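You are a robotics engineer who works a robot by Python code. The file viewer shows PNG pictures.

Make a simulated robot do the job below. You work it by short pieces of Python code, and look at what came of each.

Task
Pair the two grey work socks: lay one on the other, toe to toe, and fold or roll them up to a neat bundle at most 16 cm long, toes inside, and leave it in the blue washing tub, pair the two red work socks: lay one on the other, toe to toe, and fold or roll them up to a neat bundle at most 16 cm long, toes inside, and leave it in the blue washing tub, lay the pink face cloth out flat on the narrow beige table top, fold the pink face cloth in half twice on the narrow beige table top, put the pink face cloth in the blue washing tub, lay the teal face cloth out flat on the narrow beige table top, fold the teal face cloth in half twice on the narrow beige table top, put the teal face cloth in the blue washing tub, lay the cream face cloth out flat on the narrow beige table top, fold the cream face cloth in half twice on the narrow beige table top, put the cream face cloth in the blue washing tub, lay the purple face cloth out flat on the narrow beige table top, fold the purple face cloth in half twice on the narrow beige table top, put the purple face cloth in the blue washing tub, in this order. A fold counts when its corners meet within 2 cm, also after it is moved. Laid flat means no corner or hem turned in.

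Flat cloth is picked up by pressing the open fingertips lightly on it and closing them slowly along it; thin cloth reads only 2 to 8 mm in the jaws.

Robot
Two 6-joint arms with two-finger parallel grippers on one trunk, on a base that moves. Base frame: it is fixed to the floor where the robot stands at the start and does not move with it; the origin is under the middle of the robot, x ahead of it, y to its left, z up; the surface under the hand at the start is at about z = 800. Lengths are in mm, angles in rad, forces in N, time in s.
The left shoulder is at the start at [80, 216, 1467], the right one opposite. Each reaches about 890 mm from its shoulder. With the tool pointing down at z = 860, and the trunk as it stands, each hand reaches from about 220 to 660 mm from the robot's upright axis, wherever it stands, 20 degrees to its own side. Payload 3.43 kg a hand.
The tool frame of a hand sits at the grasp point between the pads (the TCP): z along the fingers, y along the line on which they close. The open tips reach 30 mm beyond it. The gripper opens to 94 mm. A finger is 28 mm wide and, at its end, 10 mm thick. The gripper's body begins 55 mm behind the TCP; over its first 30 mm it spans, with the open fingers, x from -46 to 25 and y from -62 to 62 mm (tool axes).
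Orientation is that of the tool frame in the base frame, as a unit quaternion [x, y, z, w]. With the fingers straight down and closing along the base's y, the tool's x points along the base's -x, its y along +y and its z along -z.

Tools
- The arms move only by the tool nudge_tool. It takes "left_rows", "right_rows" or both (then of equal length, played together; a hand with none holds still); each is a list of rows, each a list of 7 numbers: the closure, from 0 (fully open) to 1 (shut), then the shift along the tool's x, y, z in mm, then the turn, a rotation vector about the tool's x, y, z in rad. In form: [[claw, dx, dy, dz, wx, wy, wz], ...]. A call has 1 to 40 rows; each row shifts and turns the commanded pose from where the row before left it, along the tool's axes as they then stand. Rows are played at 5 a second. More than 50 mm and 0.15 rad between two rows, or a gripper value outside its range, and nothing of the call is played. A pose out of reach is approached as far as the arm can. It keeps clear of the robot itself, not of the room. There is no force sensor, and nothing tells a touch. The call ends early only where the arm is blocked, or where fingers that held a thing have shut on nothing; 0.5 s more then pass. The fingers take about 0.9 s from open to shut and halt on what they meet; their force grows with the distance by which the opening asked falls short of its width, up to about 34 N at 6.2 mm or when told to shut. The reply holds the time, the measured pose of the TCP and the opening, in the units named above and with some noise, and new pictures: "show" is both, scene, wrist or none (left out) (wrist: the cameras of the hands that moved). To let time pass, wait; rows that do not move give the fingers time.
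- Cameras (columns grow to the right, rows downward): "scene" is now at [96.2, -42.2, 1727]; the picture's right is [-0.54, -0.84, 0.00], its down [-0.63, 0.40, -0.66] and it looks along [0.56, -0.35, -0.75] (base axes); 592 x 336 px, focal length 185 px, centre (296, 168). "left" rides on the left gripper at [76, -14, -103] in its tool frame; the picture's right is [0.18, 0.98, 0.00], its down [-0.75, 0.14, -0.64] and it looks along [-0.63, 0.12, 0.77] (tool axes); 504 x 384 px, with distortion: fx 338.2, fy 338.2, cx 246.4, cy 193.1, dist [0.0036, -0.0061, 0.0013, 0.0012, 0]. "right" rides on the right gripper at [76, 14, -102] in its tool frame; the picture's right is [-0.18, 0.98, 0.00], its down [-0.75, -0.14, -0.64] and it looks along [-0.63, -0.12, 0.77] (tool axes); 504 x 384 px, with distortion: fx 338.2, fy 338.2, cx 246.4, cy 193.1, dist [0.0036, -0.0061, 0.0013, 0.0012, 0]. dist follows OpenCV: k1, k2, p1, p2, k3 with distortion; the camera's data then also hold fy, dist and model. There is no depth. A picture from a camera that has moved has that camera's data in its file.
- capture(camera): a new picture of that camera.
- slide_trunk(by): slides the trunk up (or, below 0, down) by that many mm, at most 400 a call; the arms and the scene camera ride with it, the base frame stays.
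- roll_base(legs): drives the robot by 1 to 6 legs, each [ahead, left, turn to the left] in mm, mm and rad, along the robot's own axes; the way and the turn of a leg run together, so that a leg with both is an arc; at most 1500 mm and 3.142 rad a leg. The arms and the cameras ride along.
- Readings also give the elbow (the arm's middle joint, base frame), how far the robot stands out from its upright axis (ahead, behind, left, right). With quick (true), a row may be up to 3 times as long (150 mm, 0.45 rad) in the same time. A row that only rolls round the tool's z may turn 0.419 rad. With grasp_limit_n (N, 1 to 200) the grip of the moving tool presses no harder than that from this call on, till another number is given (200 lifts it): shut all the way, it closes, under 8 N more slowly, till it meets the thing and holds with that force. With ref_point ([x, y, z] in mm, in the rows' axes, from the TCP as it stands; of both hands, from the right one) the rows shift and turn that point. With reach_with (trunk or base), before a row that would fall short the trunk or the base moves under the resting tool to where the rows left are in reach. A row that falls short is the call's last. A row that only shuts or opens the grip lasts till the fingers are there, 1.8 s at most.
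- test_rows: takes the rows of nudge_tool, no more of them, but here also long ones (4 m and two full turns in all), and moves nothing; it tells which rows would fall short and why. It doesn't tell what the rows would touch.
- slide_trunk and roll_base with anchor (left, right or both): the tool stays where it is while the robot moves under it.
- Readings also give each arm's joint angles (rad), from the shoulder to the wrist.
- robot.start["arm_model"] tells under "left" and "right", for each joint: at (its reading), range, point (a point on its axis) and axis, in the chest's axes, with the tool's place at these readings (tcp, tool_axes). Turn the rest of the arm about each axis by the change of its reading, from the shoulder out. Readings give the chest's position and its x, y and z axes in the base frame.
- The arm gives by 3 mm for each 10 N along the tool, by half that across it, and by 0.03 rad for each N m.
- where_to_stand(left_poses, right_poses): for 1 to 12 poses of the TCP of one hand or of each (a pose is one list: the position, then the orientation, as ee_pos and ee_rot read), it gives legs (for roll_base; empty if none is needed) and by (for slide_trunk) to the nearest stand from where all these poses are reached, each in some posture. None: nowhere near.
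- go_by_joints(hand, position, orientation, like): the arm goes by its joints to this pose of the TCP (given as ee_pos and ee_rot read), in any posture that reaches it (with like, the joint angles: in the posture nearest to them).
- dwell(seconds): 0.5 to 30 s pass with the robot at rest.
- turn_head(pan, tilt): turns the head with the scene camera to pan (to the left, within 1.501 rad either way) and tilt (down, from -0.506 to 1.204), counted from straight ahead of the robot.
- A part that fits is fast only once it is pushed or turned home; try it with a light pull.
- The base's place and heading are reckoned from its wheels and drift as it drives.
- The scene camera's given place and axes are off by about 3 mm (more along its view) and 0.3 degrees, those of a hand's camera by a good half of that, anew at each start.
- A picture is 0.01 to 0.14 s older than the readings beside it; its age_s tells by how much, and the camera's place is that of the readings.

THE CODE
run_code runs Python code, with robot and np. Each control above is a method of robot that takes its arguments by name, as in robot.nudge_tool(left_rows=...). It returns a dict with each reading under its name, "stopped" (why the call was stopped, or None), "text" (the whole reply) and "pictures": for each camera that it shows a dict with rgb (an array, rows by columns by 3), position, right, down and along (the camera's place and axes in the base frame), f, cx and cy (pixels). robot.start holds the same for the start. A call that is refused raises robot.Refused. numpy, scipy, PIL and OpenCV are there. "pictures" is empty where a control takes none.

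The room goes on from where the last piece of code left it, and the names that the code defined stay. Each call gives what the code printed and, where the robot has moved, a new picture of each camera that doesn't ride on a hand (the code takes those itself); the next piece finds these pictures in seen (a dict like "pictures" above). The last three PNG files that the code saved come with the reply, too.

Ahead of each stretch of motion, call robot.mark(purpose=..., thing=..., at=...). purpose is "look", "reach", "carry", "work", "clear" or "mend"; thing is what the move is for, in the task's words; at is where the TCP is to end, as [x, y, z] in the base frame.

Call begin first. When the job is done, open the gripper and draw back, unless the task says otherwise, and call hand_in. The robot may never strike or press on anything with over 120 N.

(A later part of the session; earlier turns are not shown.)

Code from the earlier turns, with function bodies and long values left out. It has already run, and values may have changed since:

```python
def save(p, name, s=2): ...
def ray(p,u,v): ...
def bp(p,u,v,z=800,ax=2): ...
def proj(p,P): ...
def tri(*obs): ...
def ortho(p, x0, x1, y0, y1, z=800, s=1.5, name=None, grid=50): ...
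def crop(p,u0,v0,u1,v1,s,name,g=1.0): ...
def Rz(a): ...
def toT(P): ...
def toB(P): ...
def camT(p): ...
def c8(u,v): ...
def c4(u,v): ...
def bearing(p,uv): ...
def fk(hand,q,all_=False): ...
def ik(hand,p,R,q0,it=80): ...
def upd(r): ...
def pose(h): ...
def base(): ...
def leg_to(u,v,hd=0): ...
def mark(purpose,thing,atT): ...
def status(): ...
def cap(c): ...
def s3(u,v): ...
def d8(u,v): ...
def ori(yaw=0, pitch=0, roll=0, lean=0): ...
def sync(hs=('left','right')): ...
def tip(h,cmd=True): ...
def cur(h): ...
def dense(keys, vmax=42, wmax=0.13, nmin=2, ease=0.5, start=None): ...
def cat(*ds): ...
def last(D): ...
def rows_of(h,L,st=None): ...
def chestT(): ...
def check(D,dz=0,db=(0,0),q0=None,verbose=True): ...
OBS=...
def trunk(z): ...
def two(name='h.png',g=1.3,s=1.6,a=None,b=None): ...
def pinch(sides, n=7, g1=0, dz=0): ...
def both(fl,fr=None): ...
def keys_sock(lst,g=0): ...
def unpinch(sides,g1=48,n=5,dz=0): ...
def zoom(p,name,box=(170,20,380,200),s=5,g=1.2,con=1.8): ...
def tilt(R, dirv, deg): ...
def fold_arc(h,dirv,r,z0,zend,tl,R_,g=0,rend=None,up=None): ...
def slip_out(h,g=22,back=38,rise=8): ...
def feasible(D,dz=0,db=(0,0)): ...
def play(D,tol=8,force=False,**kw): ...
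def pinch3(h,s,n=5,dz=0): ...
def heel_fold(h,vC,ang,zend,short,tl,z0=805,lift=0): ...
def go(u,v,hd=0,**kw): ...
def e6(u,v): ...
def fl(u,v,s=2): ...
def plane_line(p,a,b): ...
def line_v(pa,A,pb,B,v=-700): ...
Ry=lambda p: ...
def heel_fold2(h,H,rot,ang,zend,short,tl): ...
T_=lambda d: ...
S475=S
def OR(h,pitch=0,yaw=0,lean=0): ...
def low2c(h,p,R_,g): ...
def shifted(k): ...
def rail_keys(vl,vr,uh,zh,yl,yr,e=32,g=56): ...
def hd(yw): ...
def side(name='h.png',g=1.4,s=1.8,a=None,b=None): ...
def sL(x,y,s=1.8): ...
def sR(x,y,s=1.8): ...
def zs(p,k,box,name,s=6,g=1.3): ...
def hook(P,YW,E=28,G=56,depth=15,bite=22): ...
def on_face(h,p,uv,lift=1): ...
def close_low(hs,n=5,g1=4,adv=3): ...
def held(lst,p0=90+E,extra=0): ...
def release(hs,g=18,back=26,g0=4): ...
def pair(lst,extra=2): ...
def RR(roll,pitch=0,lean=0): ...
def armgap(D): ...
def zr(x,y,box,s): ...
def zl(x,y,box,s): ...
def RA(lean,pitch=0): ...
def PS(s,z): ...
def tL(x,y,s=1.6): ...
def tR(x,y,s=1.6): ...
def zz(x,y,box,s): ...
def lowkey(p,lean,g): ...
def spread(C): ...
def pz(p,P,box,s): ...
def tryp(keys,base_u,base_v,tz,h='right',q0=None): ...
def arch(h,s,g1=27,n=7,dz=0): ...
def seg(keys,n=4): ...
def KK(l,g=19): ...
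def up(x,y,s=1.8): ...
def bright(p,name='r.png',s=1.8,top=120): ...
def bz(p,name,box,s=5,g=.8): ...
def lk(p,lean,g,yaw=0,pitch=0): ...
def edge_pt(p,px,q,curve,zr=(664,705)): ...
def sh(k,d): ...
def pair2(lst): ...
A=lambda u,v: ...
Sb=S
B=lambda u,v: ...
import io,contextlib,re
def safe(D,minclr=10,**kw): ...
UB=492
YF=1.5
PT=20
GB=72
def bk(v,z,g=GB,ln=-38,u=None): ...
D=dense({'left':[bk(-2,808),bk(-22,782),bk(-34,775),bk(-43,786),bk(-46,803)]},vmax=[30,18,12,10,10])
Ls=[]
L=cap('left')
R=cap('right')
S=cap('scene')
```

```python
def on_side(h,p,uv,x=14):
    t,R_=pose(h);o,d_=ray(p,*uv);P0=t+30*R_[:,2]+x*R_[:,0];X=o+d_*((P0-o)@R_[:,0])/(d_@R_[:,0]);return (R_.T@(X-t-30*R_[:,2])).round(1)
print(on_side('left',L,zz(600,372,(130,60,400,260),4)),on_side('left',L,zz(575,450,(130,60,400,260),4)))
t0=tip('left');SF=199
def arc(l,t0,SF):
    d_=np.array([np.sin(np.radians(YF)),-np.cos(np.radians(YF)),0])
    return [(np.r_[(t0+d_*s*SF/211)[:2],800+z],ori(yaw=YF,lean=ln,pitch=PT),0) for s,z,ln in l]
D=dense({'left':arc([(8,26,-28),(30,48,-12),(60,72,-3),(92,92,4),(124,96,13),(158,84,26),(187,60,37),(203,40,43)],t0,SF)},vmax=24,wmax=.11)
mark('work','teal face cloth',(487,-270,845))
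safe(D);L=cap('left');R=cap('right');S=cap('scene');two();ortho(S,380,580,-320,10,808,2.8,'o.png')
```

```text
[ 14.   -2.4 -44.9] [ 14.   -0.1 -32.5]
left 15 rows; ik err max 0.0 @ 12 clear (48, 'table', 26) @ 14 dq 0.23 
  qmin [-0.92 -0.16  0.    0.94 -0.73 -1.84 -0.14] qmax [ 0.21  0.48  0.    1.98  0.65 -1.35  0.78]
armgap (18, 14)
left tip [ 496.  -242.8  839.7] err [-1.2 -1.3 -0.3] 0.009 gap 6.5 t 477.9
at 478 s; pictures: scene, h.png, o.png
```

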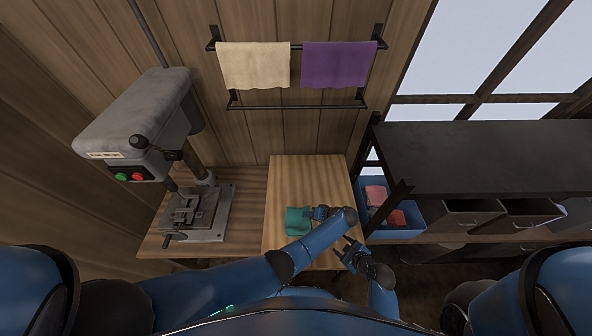

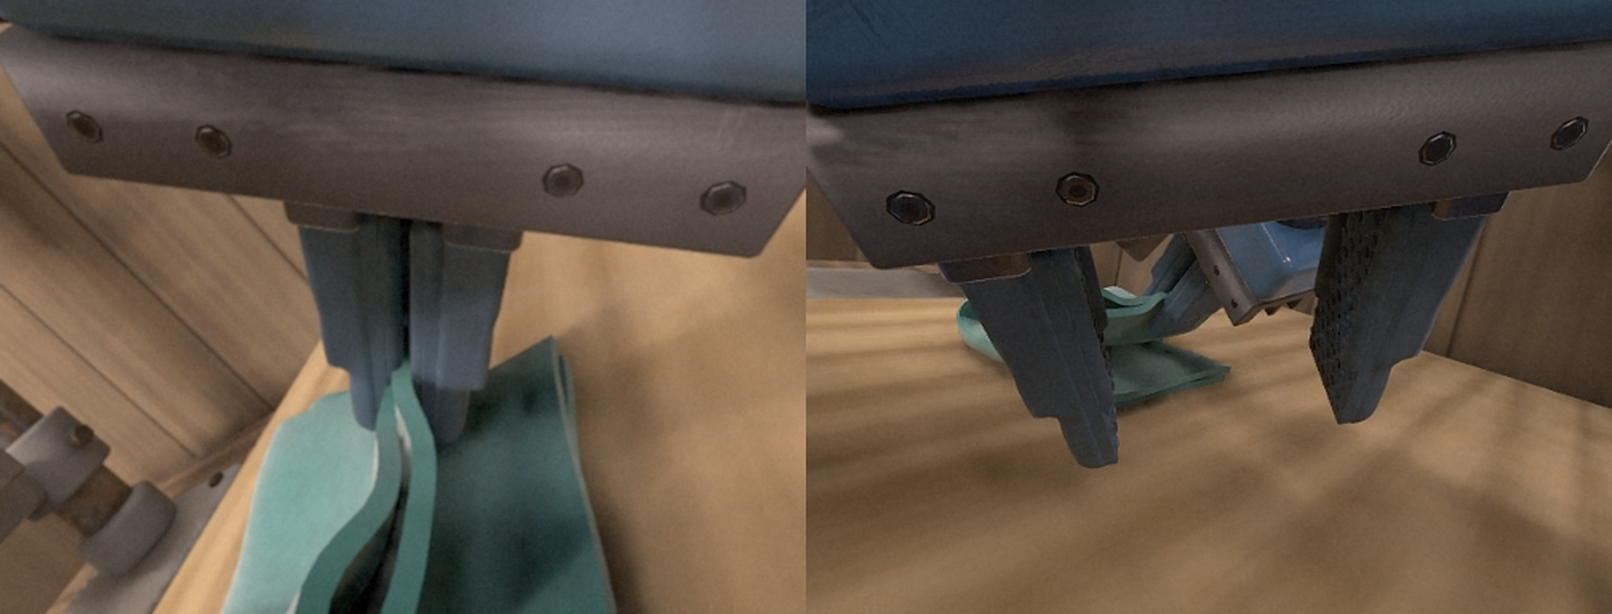

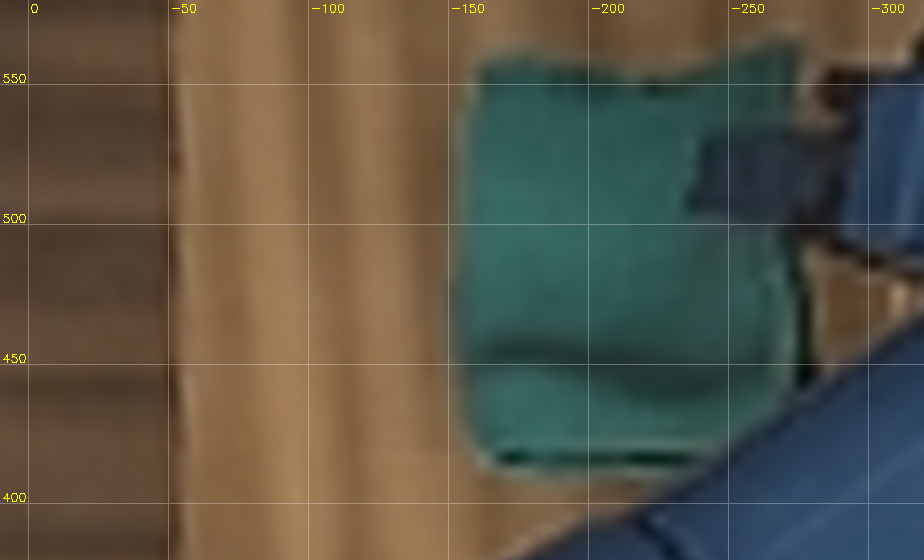

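```python
D=dense({'left':arc([(208,30,44.5),(211,22.5,45)],t0,SF),'right':[((372,-415,856),ori(pitch=38,roll=18,yaw=20),64),((378,-445,852),ori(pitch=34,roll=10,yaw=16),70)]},vmax=[16,16])
safe(D);L=cap('left');R=cap('right');S=cap('scene');two();ortho(S,380,580,-320,-100,815,4,'o.png');bright(R)
```

```text
left 6 rows; ik err max 0.0 @ 5 clear (27, 'table', 26) @ 5 dq 0.05 
  qmin [-0.93  0.49  0.    0.72 -0.73 -1.78  0.79] qmax [-0.92  0.56  0.    0.91 -0.73 -1.72  0.87]
right 6 rows; ik err max 0.0 @ 1 clear (39, 'post', 20) @ 5 dq 0.08 
  qmin [ 0.24 -0.69  0.    2.2   0.39 -1.17 -1.27] qmax [ 0.4  -0.58  0.    2.21  0.5  -0.98 -0.93]
armgap (17, 0)
Traceback (most recent call last):
  File "code210", line 2, in <module>
    safe(D);L=cap('left');R=cap('right');S=cap('scene');two();ortho(S,380,580,-320,-100,815,4,'o.png');bright(R)
    ~~~~^^^
  File "code207", line 11, in safe
    assert 'every row' in tr,tr
           ^^^^^^^^^^^^^^^^^
AssertionError: right hand would fall short: row 1, 2, 3, 4, 5, 6 (row 1: the arm would meet the robot's body; short by 4.0 mm and 0.035 rad; no clear posture reaches the last pose from here; it does with the base -71.0 mm ahead and 71.0 to the left; it does with the tool turned by [-0.209, -0.052, -0.14] rad about the base axes; with reach_with the robot looks for a place from which the rows are in reach)
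at 478 s; pictures: scene
```

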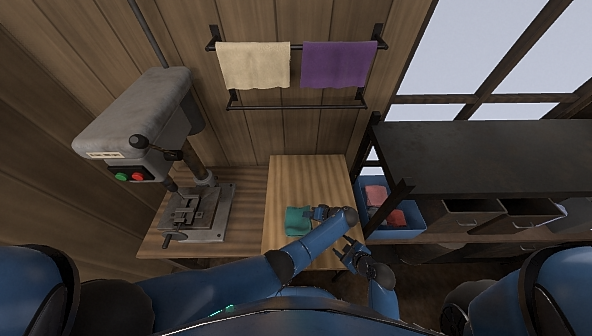

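```python
KLft=arc([(208,30,44.5),(211,22.5,45)],t0,SF)
fin=(KLft[-1][0]+[0,-38,22],KLft[-1][1],24)
for p_,o_ in[((385,-445,845),dict(pitch=30,yaw=0,roll=10)),((370,-450,835),dict(pitch=32,yaw=0,roll=30)),((370,-460,830),dict(pitch=26,yaw=10,roll=20)),((360,-455,830),dict(pitch=30,yaw=0,roll=55)),((375,-450,830),dict(pitch=36,yaw=0,roll=55))]:
    k=(np.array(p_,float),ori(**o_),60);D=dense({'right':[k]},vmax=16)
    print(p_,o_,armgap({'left':[fin],'right':[k]}),robot.test_rows(right_rows=rows_of('right',D['right'])[0])['text'][:90]);check(D)
```

```text
(385, -445, 845) {'pitch': 30, 'yaw': 0, 'roll': 10} (10, 0) every row is in reach
right 7 rows; ik err max 0.0 @ 4 clear (39, 'post', 20) @ 6 dq 0.18 
  qmin [ 0.15 -0.69  0.    2.2   0.08 -1.12 -1.22] qmax [ 0.21 -0.56  0.    2.22  0.47 -0.95 -0.34]
(370, -450, 835) {'pitch': 32, 'yaw': 0, 'roll': 30} (21, 0) every row is in reach
right 6 rows; ik err max 0.0 @ 1 clear (54, 'post', 20) @ 5 dq 0.11 
  qmin [ 0.21 -0.69  0.    2.18  0.13 -1.02 -1.26] qmax [ 0.22 -0.62  0.    2.21  0.47 -0.96 -0.77]
(370, -460, 830) {'pitch': 26, 'yaw': 10, 'roll': 20} (25, 0) right hand would fall short: row 2, 3, 4, 5 (row 2: the arm would meet the robot's body; s
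right 7 rows; ik err max 0.0 @ 3 clear (33, 'post', 20) @ 6 dq 0.07 
  qmin [ 0.23 -0.69  0.    2.16  0.23 -1.24 -1.27] qmax [ 0.34 -0.53  0.    2.21  0.48 -0.98 -0.9 ]
(360, -455, 830) {'pitch': 30, 'yaw': 0, 'roll': 55} (17, 0) right hand would fall short: row 2, 3 (row 2: the arm would meet the robot's body; short b
right 6 rows; ik err max 0.0 @ 1 clear (66, 'post', 37) @ 5 dq 0.07 
  qmin [ 0.23 -0.69  0.    2.18  0.14 -1.05 -1.3 ] qmax [ 0.25 -0.62  0.    2.22  0.47 -0.97 -1.25]
(375, -450, 830) {'pitch': 36, 'yaw': 0, 'roll': 55} (15, 0) every row is in reach
right 6 rows; ik err max 0.0 @ 1 clear (59, 'table', 30) @ 5 dq 0.07 
  qmin [ 0.22 -0.69  0.    2.14  0.17 -0.96 -1.31] qmax [ 0.23 -0.64  0.    2.21  0.47 -0.9  -1.25]
at 478 s; pictures: scene
```

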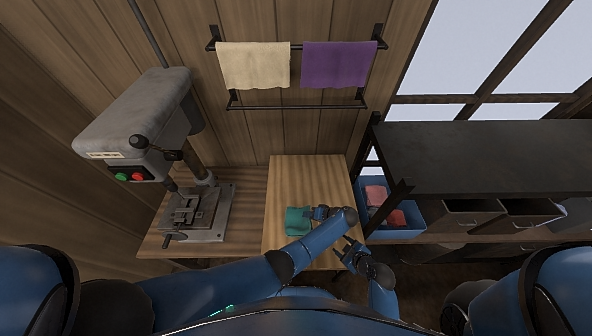

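```python
PARK=(np.array([370,-450,835.]),ori(pitch=32,yaw=0,roll=30),60)
D=dense({'left':KLft,'right':[((366,-418,846),ori(pitch=37,yaw=11,roll=29),58),PARK]},vmax=[16,16])
safe(D);L=cap('left');R=cap('right');S=cap('scene');two();ortho(S,380,580,-320,-100,815,4,'o.png');bright(R)
```

```text
left 6 rows; ik err max 0.0 @ 5 clear (27, 'table', 26) @ 5 dq 0.05 
  qmin [-0.93  0.49  0.    0.72 -0.73 -1.78  0.79] qmax [-0.92  0.56  0.    0.92 -0.73 -1.72  0.87]
right 6 rows; ik err max 0.0 @ 1 clear (54, 'post', 20) @ 5 dq 0.12 
  qmin [ 0.2  -0.7   0.    2.18  0.13 -1.02 -1.25] qmax [ 0.21 -0.62  0.    2.21  0.46 -0.93 -0.77]
armgap (19, 0)
left tip [ 496.  -249.5  822.3] err [-1.4 -0.4 -0.2] 0.006 gap 6.5 t 479.7
right tip [ 370.1 -449.8  834.6] err [ 0.1  0.2 -0.4] 0.002 gap 60.5 t 479.7
at 480 s; pictures: scene, h.png, o.png, r.png
```

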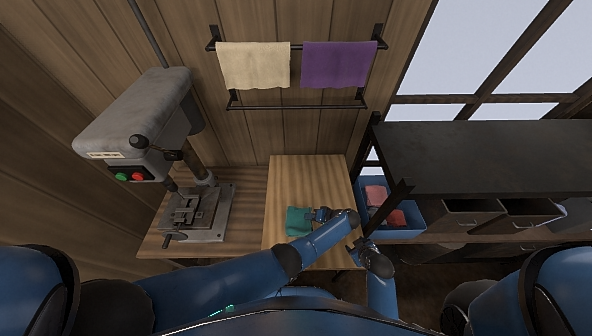

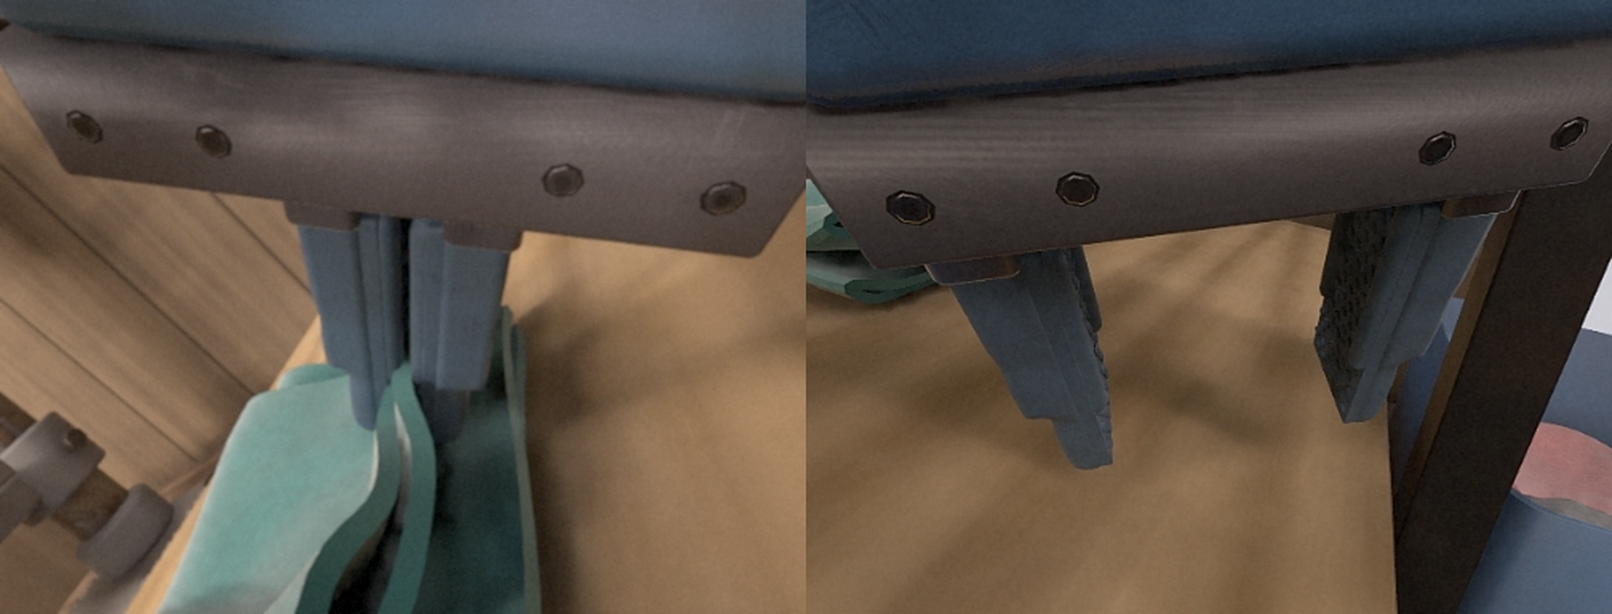

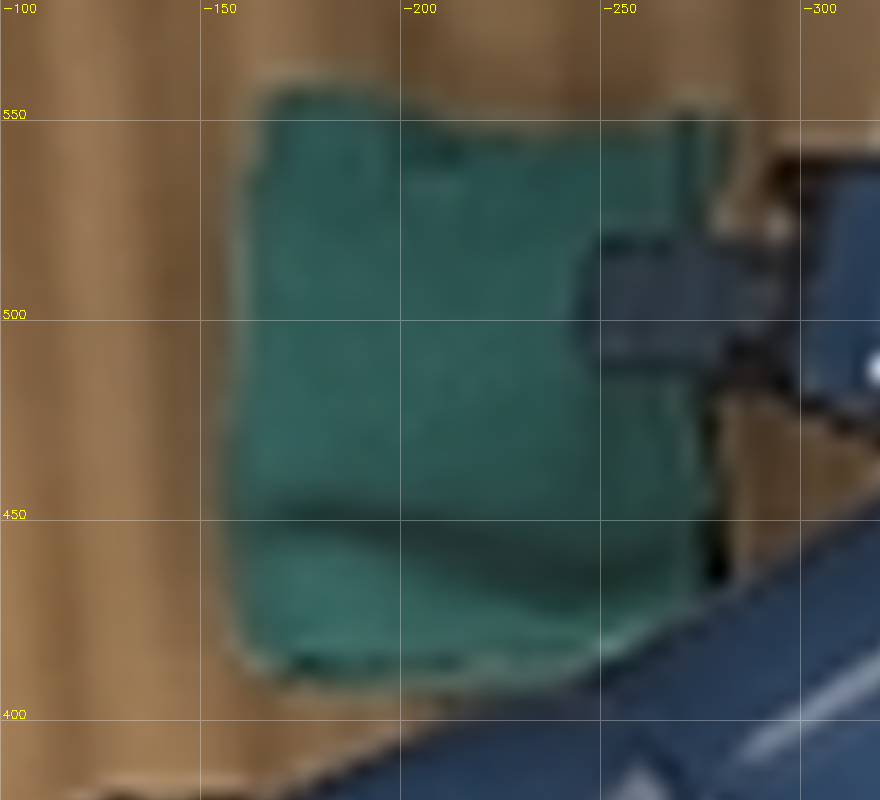

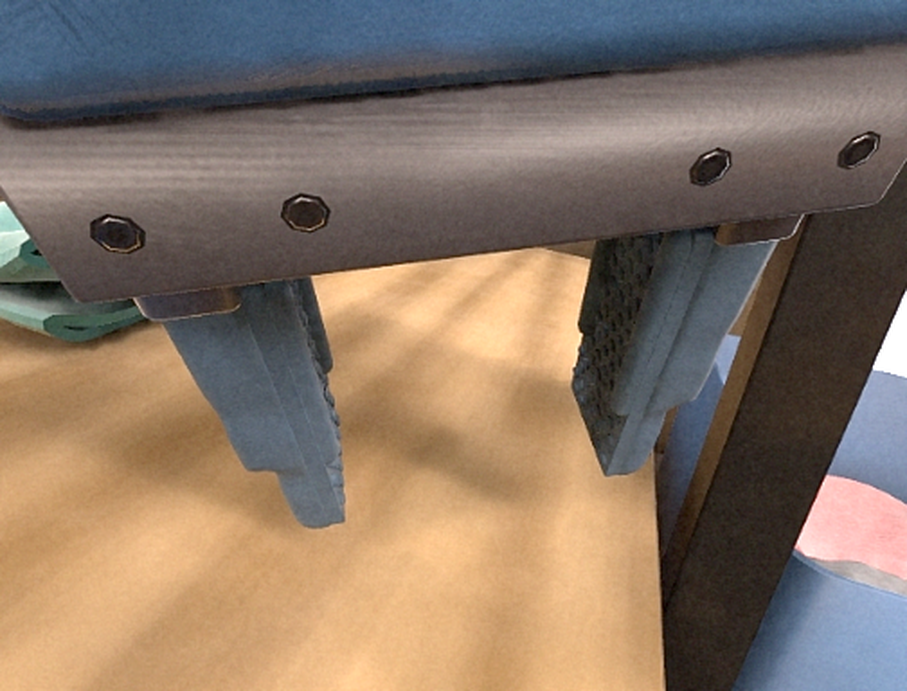

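```python
t,R_,_=cur('left');yu=R_[:,1]*np.sign(R_[2,1]);g=22;t1=t+yu*(g-6.5)/2;b=np.array([0.026,-1,0])
D={'left':[(t+yu*(g-6.5)/4,R_,g*.7),(t1,R_,g),(t1+b*4+[0,0,.5],R_,g),(t1+b*14+[0,0,3],R_,g),(t1+b*25+[0,0,8],R_,g),(t1+b*32+[0,0,20],R_,g)]}
OBL=(np.array([440,-60,905.]),ori(yaw=-40,pitch=32),70)
D=cat(D,dense({'left':[((492,-262,885),ori(lean=32,pitch=20),26),((470,-160,915),ori(lean=10,pitch=25,yaw=-15),45),OBL]},start=last(D),vmax=38))
mark('clear','teal face cloth',(430,-50,930))
safe(D);L=cap('left');R=cap('right');S=cap('scene');two();ortho(S,380,580,-320,-100,815,4,'o.png')
```

```text
left 17 rows; ik err max 0.0 @ 16 clear (30, 'table', 26) @ 0 dq 0.31 
  qmin [-0.96 -0.32  0.    0.67 -0.74 -1.86 -0.7 ] qmax [ 0.05  0.62  0.    2.24  0.37 -1.45  0.88]
armgap (27, 4)
left tip [439.7 -61.1 904.9] err [-0.3 -0.9 -0.1] 0.01 gap 70.6 t 483.6
at 484 s; pictures: scene, h.png, o.png
```

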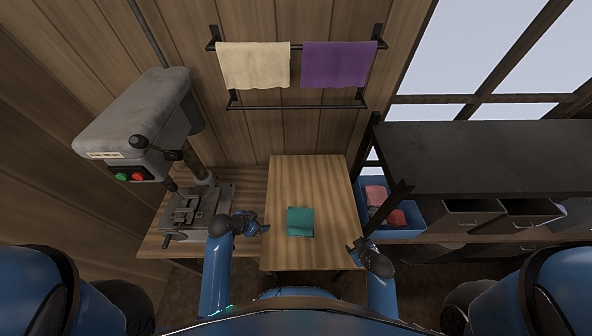

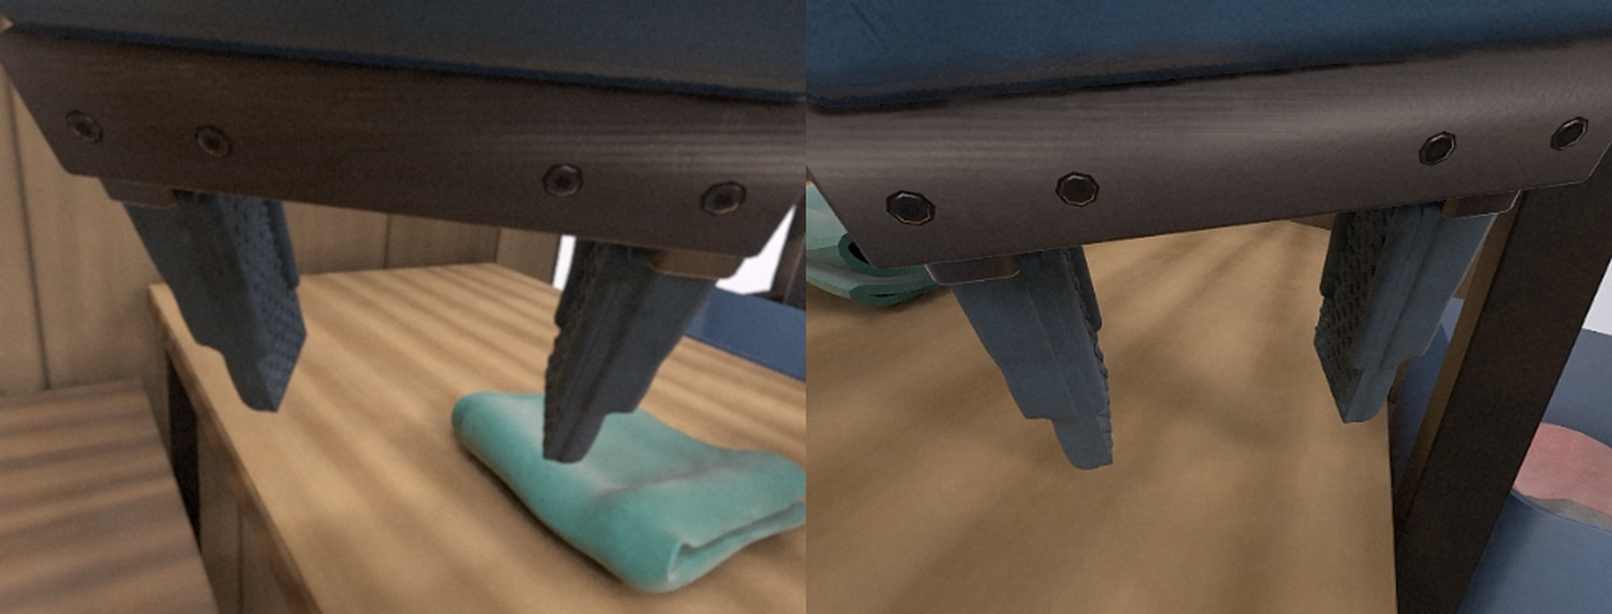

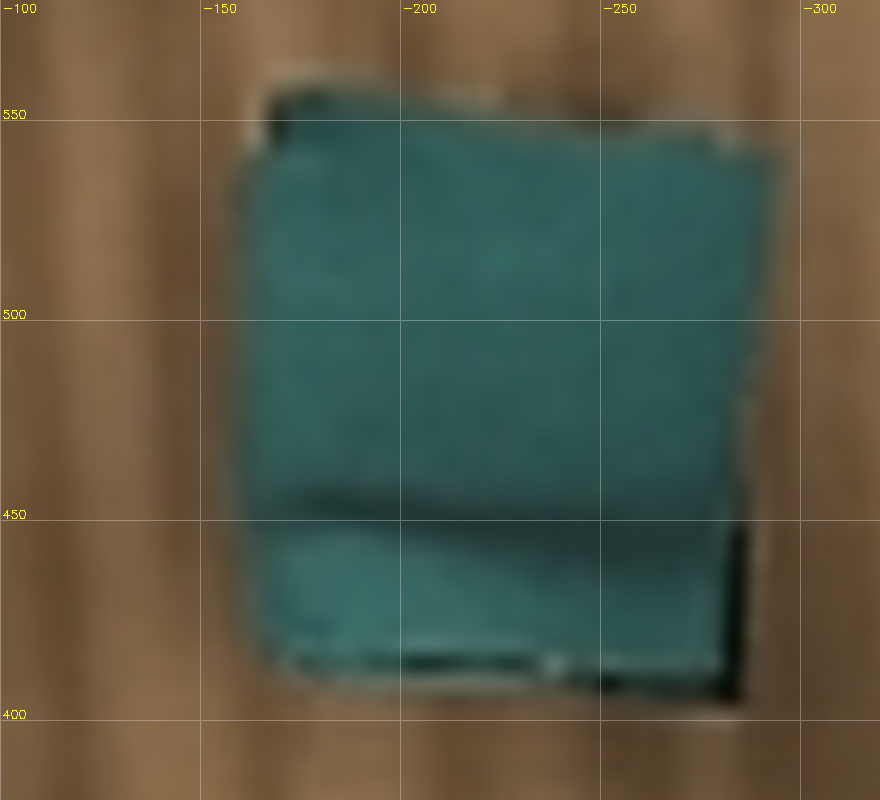

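```python
OBR=(np.array([478,-325,868.]),ori(yaw=25,pitch=28),92)
mark('reach','teal face cloth',(470,-330,895))
D=dense({'right':[((420,-395,855),ori(pitch=30,yaw=8,roll=15),78),OBR]},vmax=38)
safe(D);L=cap('left');R=cap('right');S=cap('scene');bright(R);print(proj(R,(540,-280,810)))
```

```text
right 6 rows; ik err max 0.0 @ 2 clear (53, 'post', 20) @ 0 dq 0.2 
  qmin [-0.19 -0.59  0.    2.06  0.05 -1.36 -0.64] qmax [ 0.13 -0.23  0.    2.19  0.12 -1.05 -0.25]
armgap (173, 5)
right tip [ 478.6 -325.4  868. ] err [ 0.5 -0.4 -0.1] 0.006 gap 90.4 t 485.3
[[278.48182398 115.96830068]]
at 485 s; pictures: scene, r.png
```

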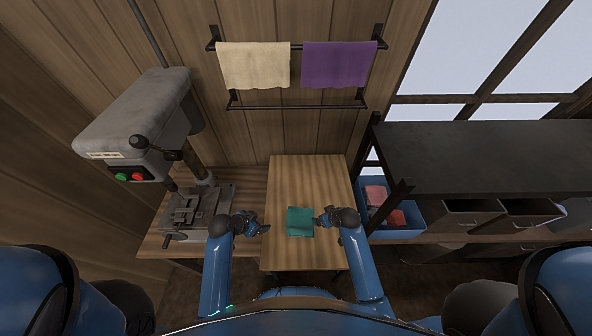

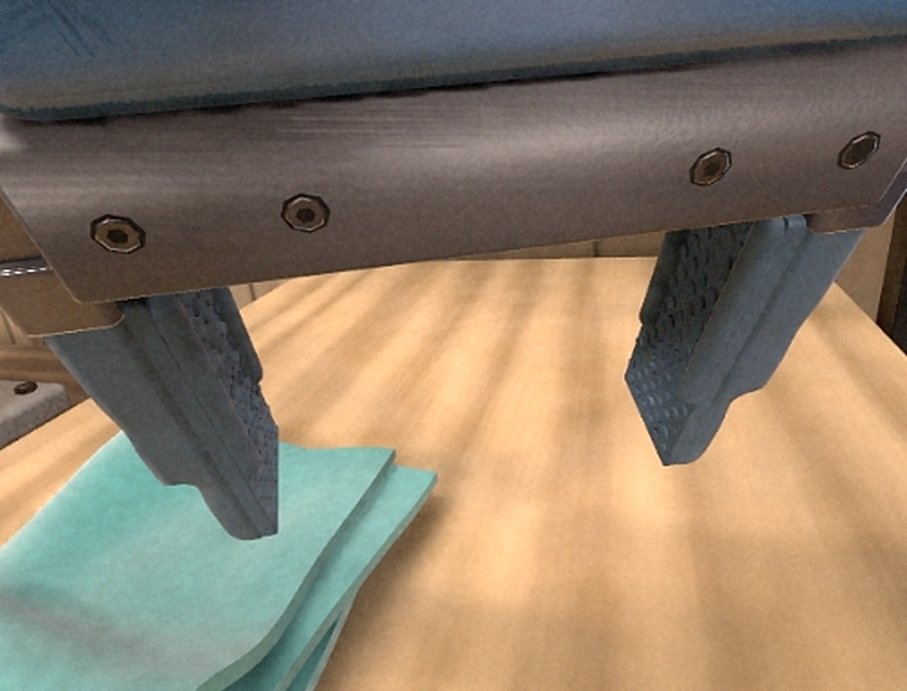

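```python
crop(S,280,198,322,244,20,'c.png',1.3);bz(R,'z.png',(230,0,400,150),6)
for z in (808,812,816,820,824): print(z,'L3',bp(R,*up(437,472),z).round(1),'L4',bp(R,*up(395,448),z).round(1))
ortho(R,440,580,-320,-200,806,6,'o.png',grid=20)
```

```text
808 L3 [ 550.5 -289.9  808. ] L4 [ 565.4 -265.8  808. ]
812 L3 [ 545.  -292.1  812. ] L4 [ 559.5 -268.7  812. ]
816 L3 [ 539.4 -294.3  816. ] L4 [ 553.5 -271.5  816. ]
820 L3 [ 533.9 -296.5  820. ] L4 [ 547.5 -274.4  820. ]
824 L3 [ 528.3 -298.7  824. ] L4 [ 541.6 -277.3  824. ]
at 485 s; pictures: c.png, z.png, o.png
```

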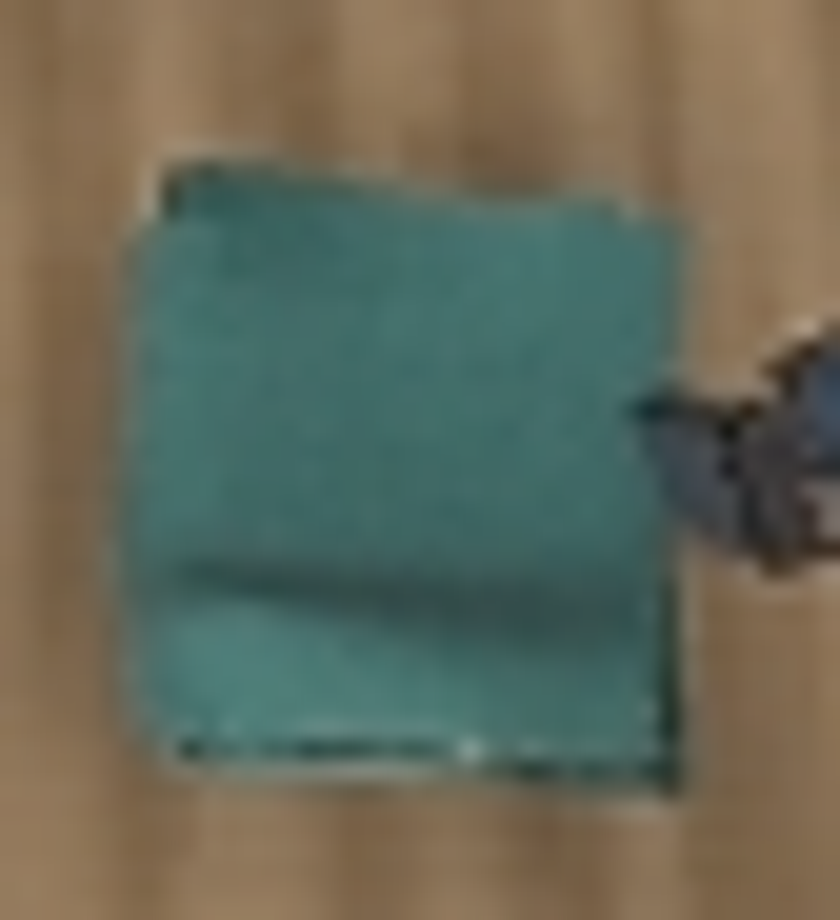

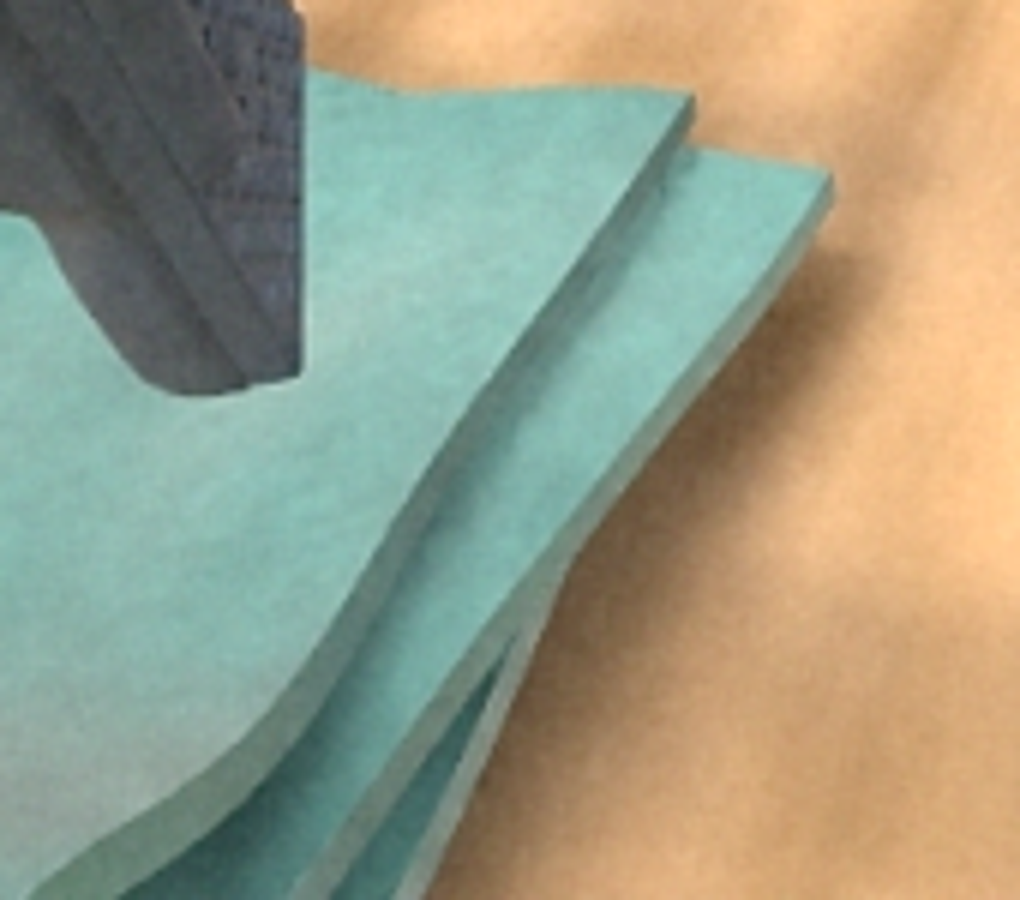

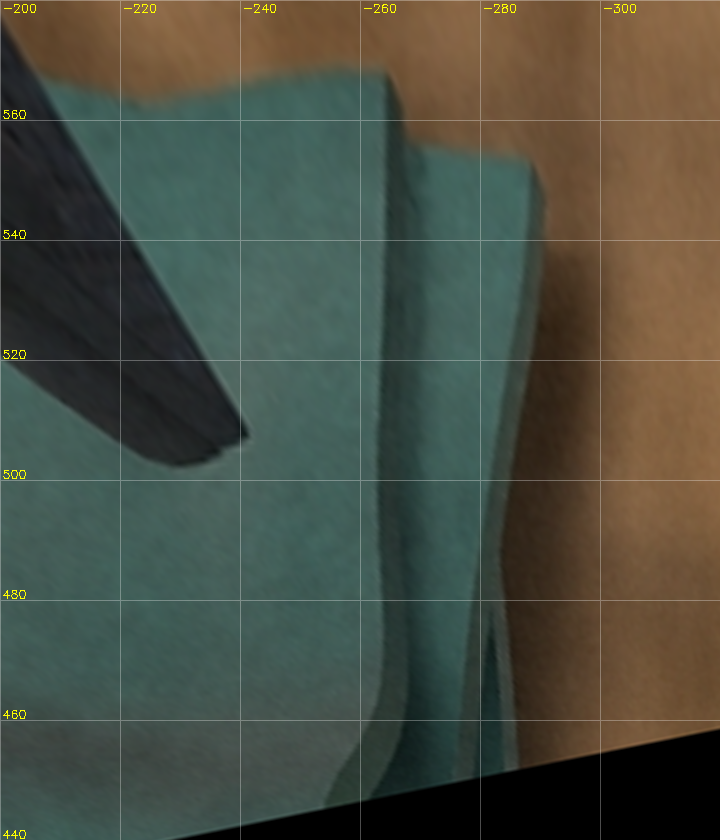

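```python
def rk(u,v,z,ln,g,yaw=0,pitch=0):
    # inner edge of the right (-v) fingertip at (u,v,z)
    R_=ori(yaw=yaw,lean=ln,pitch=pitch);return (np.array([u,v,z],float)+R_[:,1]*g/2,R_,g)
mark('work','teal face cloth',(527,-282,842))
D=dense({'right':[rk(520,-305,832,16,44,0,4),rk(527,-297,812,20,40,-3),rk(527,-296,804.5,20,40,-3)]},vmax=[30,14,8])
safe(D);Ra=cap('right')
D={'right':[rk(527,-296+13*f,804.5+4*f,20,40-15*f,-3) for f in(.25,.5,.75,1,1)]}
play(D);R=cap('right');two(a=Ra,b=R)
```

```text
right 10 rows; ik err max 0.0 @ 9 clear (68, 'table', 20) @ 9 dq 0.13 
  qmin [-0.22 -0.18  0.    1.49  0.11 -1.65 -0.17] qmax [-0.16  0.17  0.    2.03  0.34 -1.42  0.24]
armgap (167, 3)
right tip [ 528.6 -277.5  811.8] err [ 0.5 -0.5  0.4] 0.007 gap 41.8 t 487.7
right tip [ 528.2 -271.2  813.4] err [ 0.6 -0.1  0.5] 0.007 gap 23.8 t 488.9
at 489 s; pictures: scene, h.png
```

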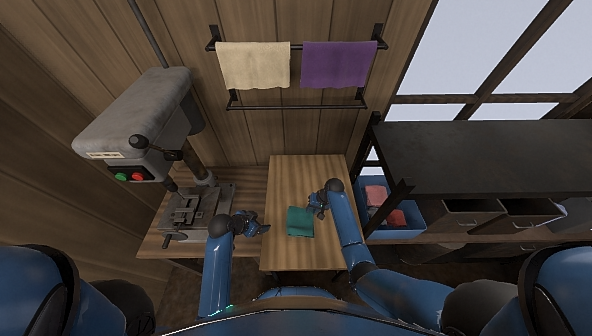

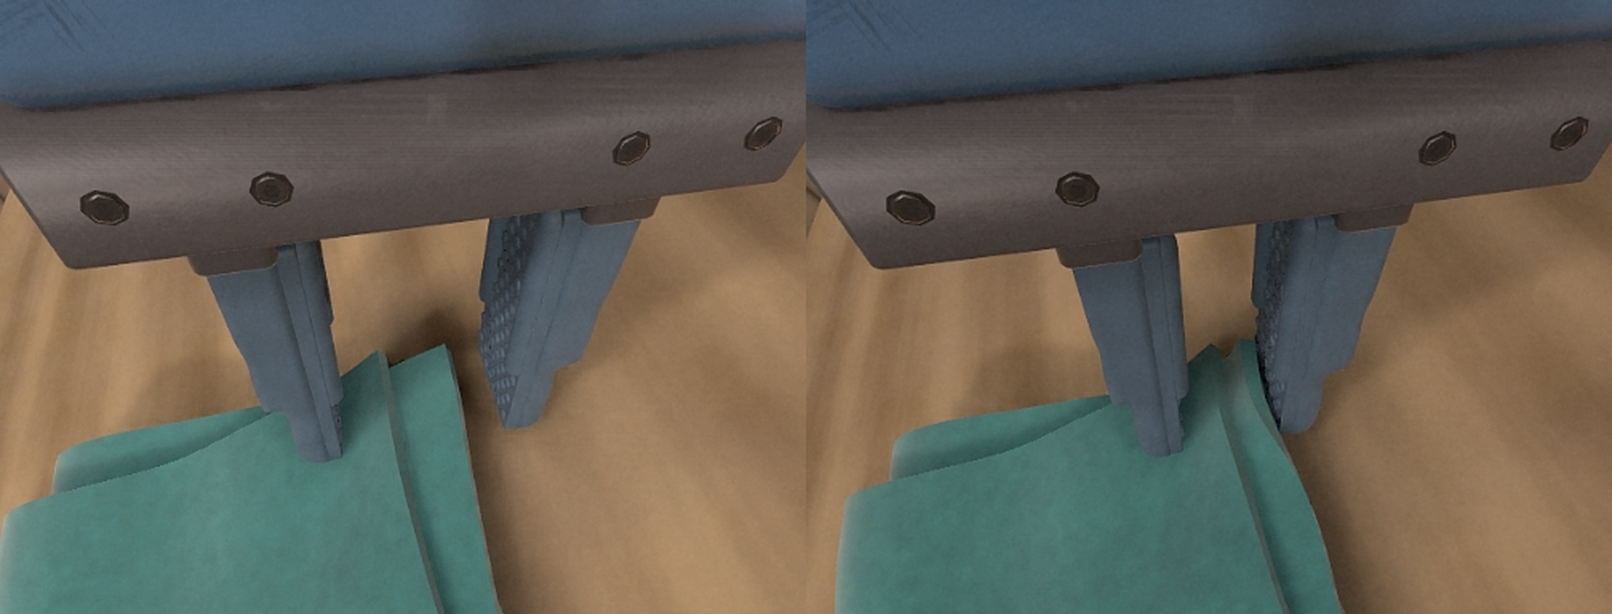

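```python
D=dense({'right':[rk(527,-291,812,19,33,-3),rk(522,-300,835,12,50,-2,4),(np.array([500,-245,868.]),ori(lean=0,pitch=12),92)]},vmax=[10,22,30])
mark('reach','teal face cloth',(494,-245,897))
safe(D);R=cap('right');S=cap('scene');L=cap('left');bright(R);crop(S,280,198,322,244,20,'c.png',1.3)
```

```text
right 5 rows; ik err max 0.0 @ 3 clear (73, 'table', 20) @ 0 dq 0.13 
  qmin [-0.48  0.09  0.    1.51 -0.1  -1.7   0.24] qmax [-0.17  0.17  0.    1.8   0.33 -1.6   0.46]
armgap (101, 4)
right tip [ 499.8 -244.6  868.1] err [-0.3  0.3  0.1] 0.007 gap 91.8 t 490.3
at 490 s; pictures: scene, r.png, c.png
```

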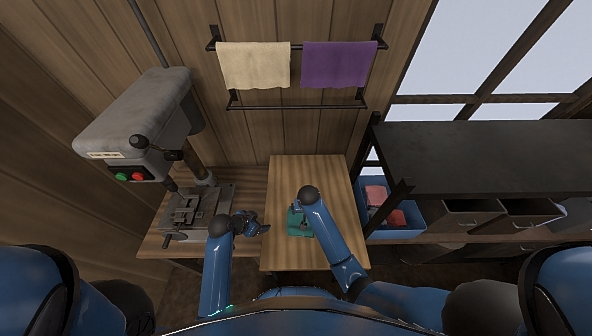

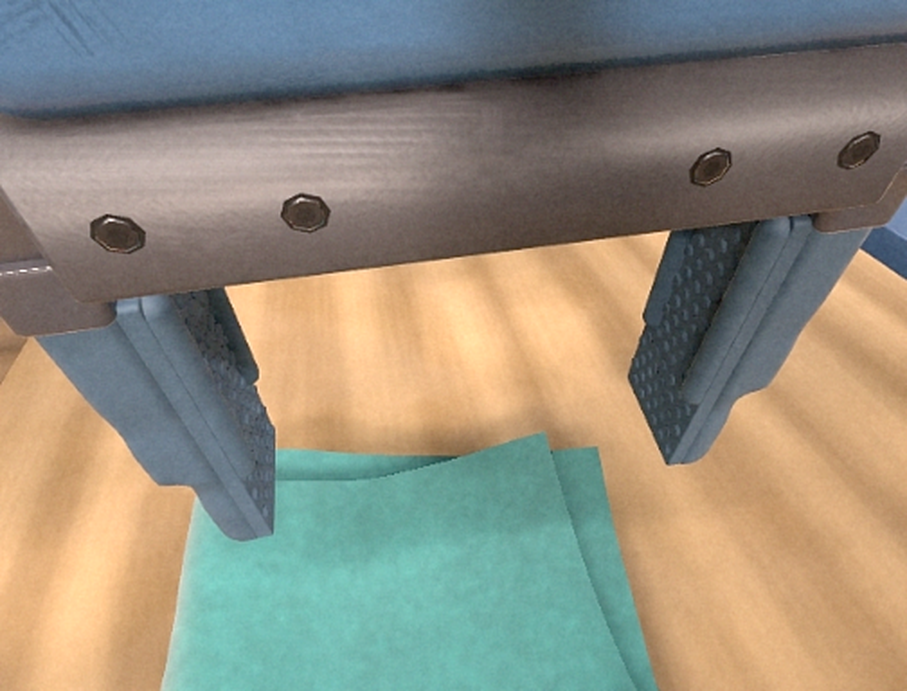

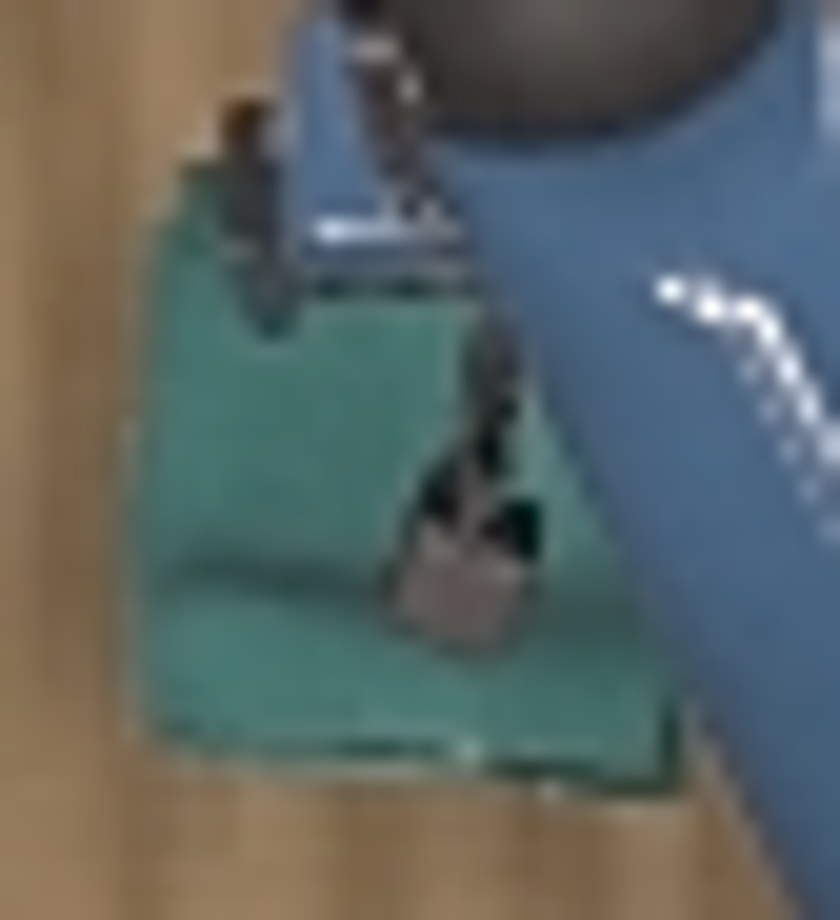

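```python
for z in (812,816,820,824): print(z,'L3',bp(R,*up(598,447),z).round(1),'L4',bp(R,*up(546,433),z).round(1))
ortho(R,440,580,-320,-140,818,5,'o.png',grid=20);bright(L,'r.png')
```

```text
812 L3 [ 539.4 -300.8  812. ] L4 [ 550.4 -284.3  812. ]
816 L3 [ 536.1 -299.1  816. ] L4 [ 546.8 -283.   816. ]
820 L3 [ 532.7 -297.5  820. ] L4 [ 543.1 -281.7  820. ]
824 L3 [ 529.4 -295.8  824. ] L4 [ 539.5 -280.5  824. ]
at 490 s; pictures: o.png, r.png
```

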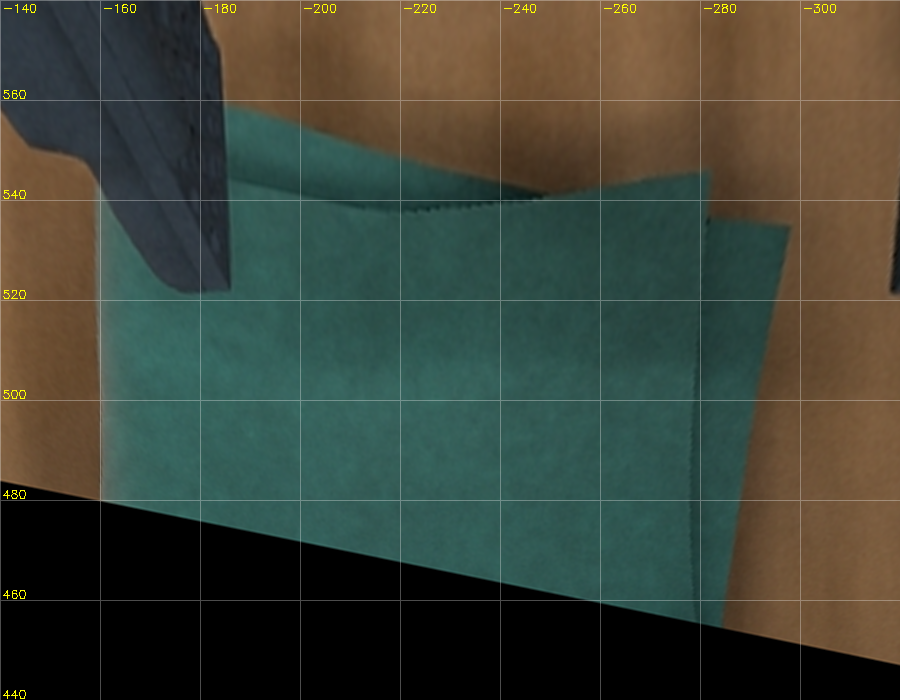

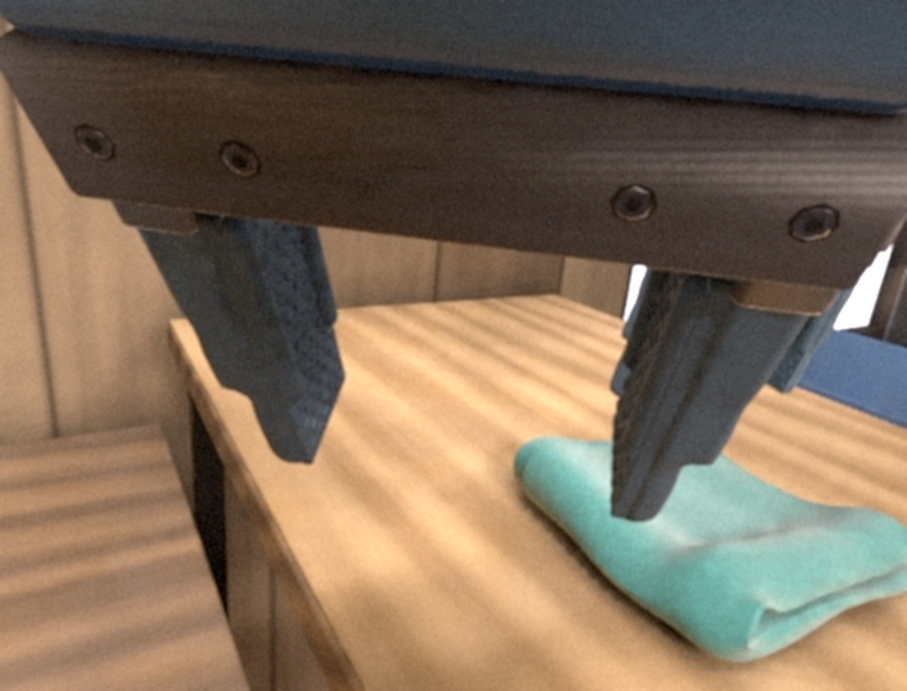

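```python
mark('mend','teal face cloth',(515,-280,846))
D=dense({'right':[rk(512,-308,835,14,62,-2,3),rk(515,-304,812,18,50,-3),rk(515,-302,806,18,46,-3),rk(515,-291,807.5,18,42,-3),rk(515,-284,813.5,18,36,-3),rk(515,-270,815,18,28,-3)]},vmax=[30,16,9,8,8,8])
safe(D);R=cap('right');L=cap('left');two();bz(R,'z.png',(130,60,400,260),4)
```

```text
right 9 rows; ik err max 0.0 @ 1 clear (73, 'table', 20) @ 4 dq 0.15 
  qmin [-0.41  0.09  0.    1.54 -0.   -1.7   0.25] qmax [-0.17  0.15  0.    1.79  0.31 -1.61  0.41]
armgap (119, 0)
right tip [ 516.6 -256.7  819.2] err [ 0.9 -0.2 -0.2] 0.006 gap 27.0 t 492.5
at 493 s; pictures: scene, h.png, z.png
```

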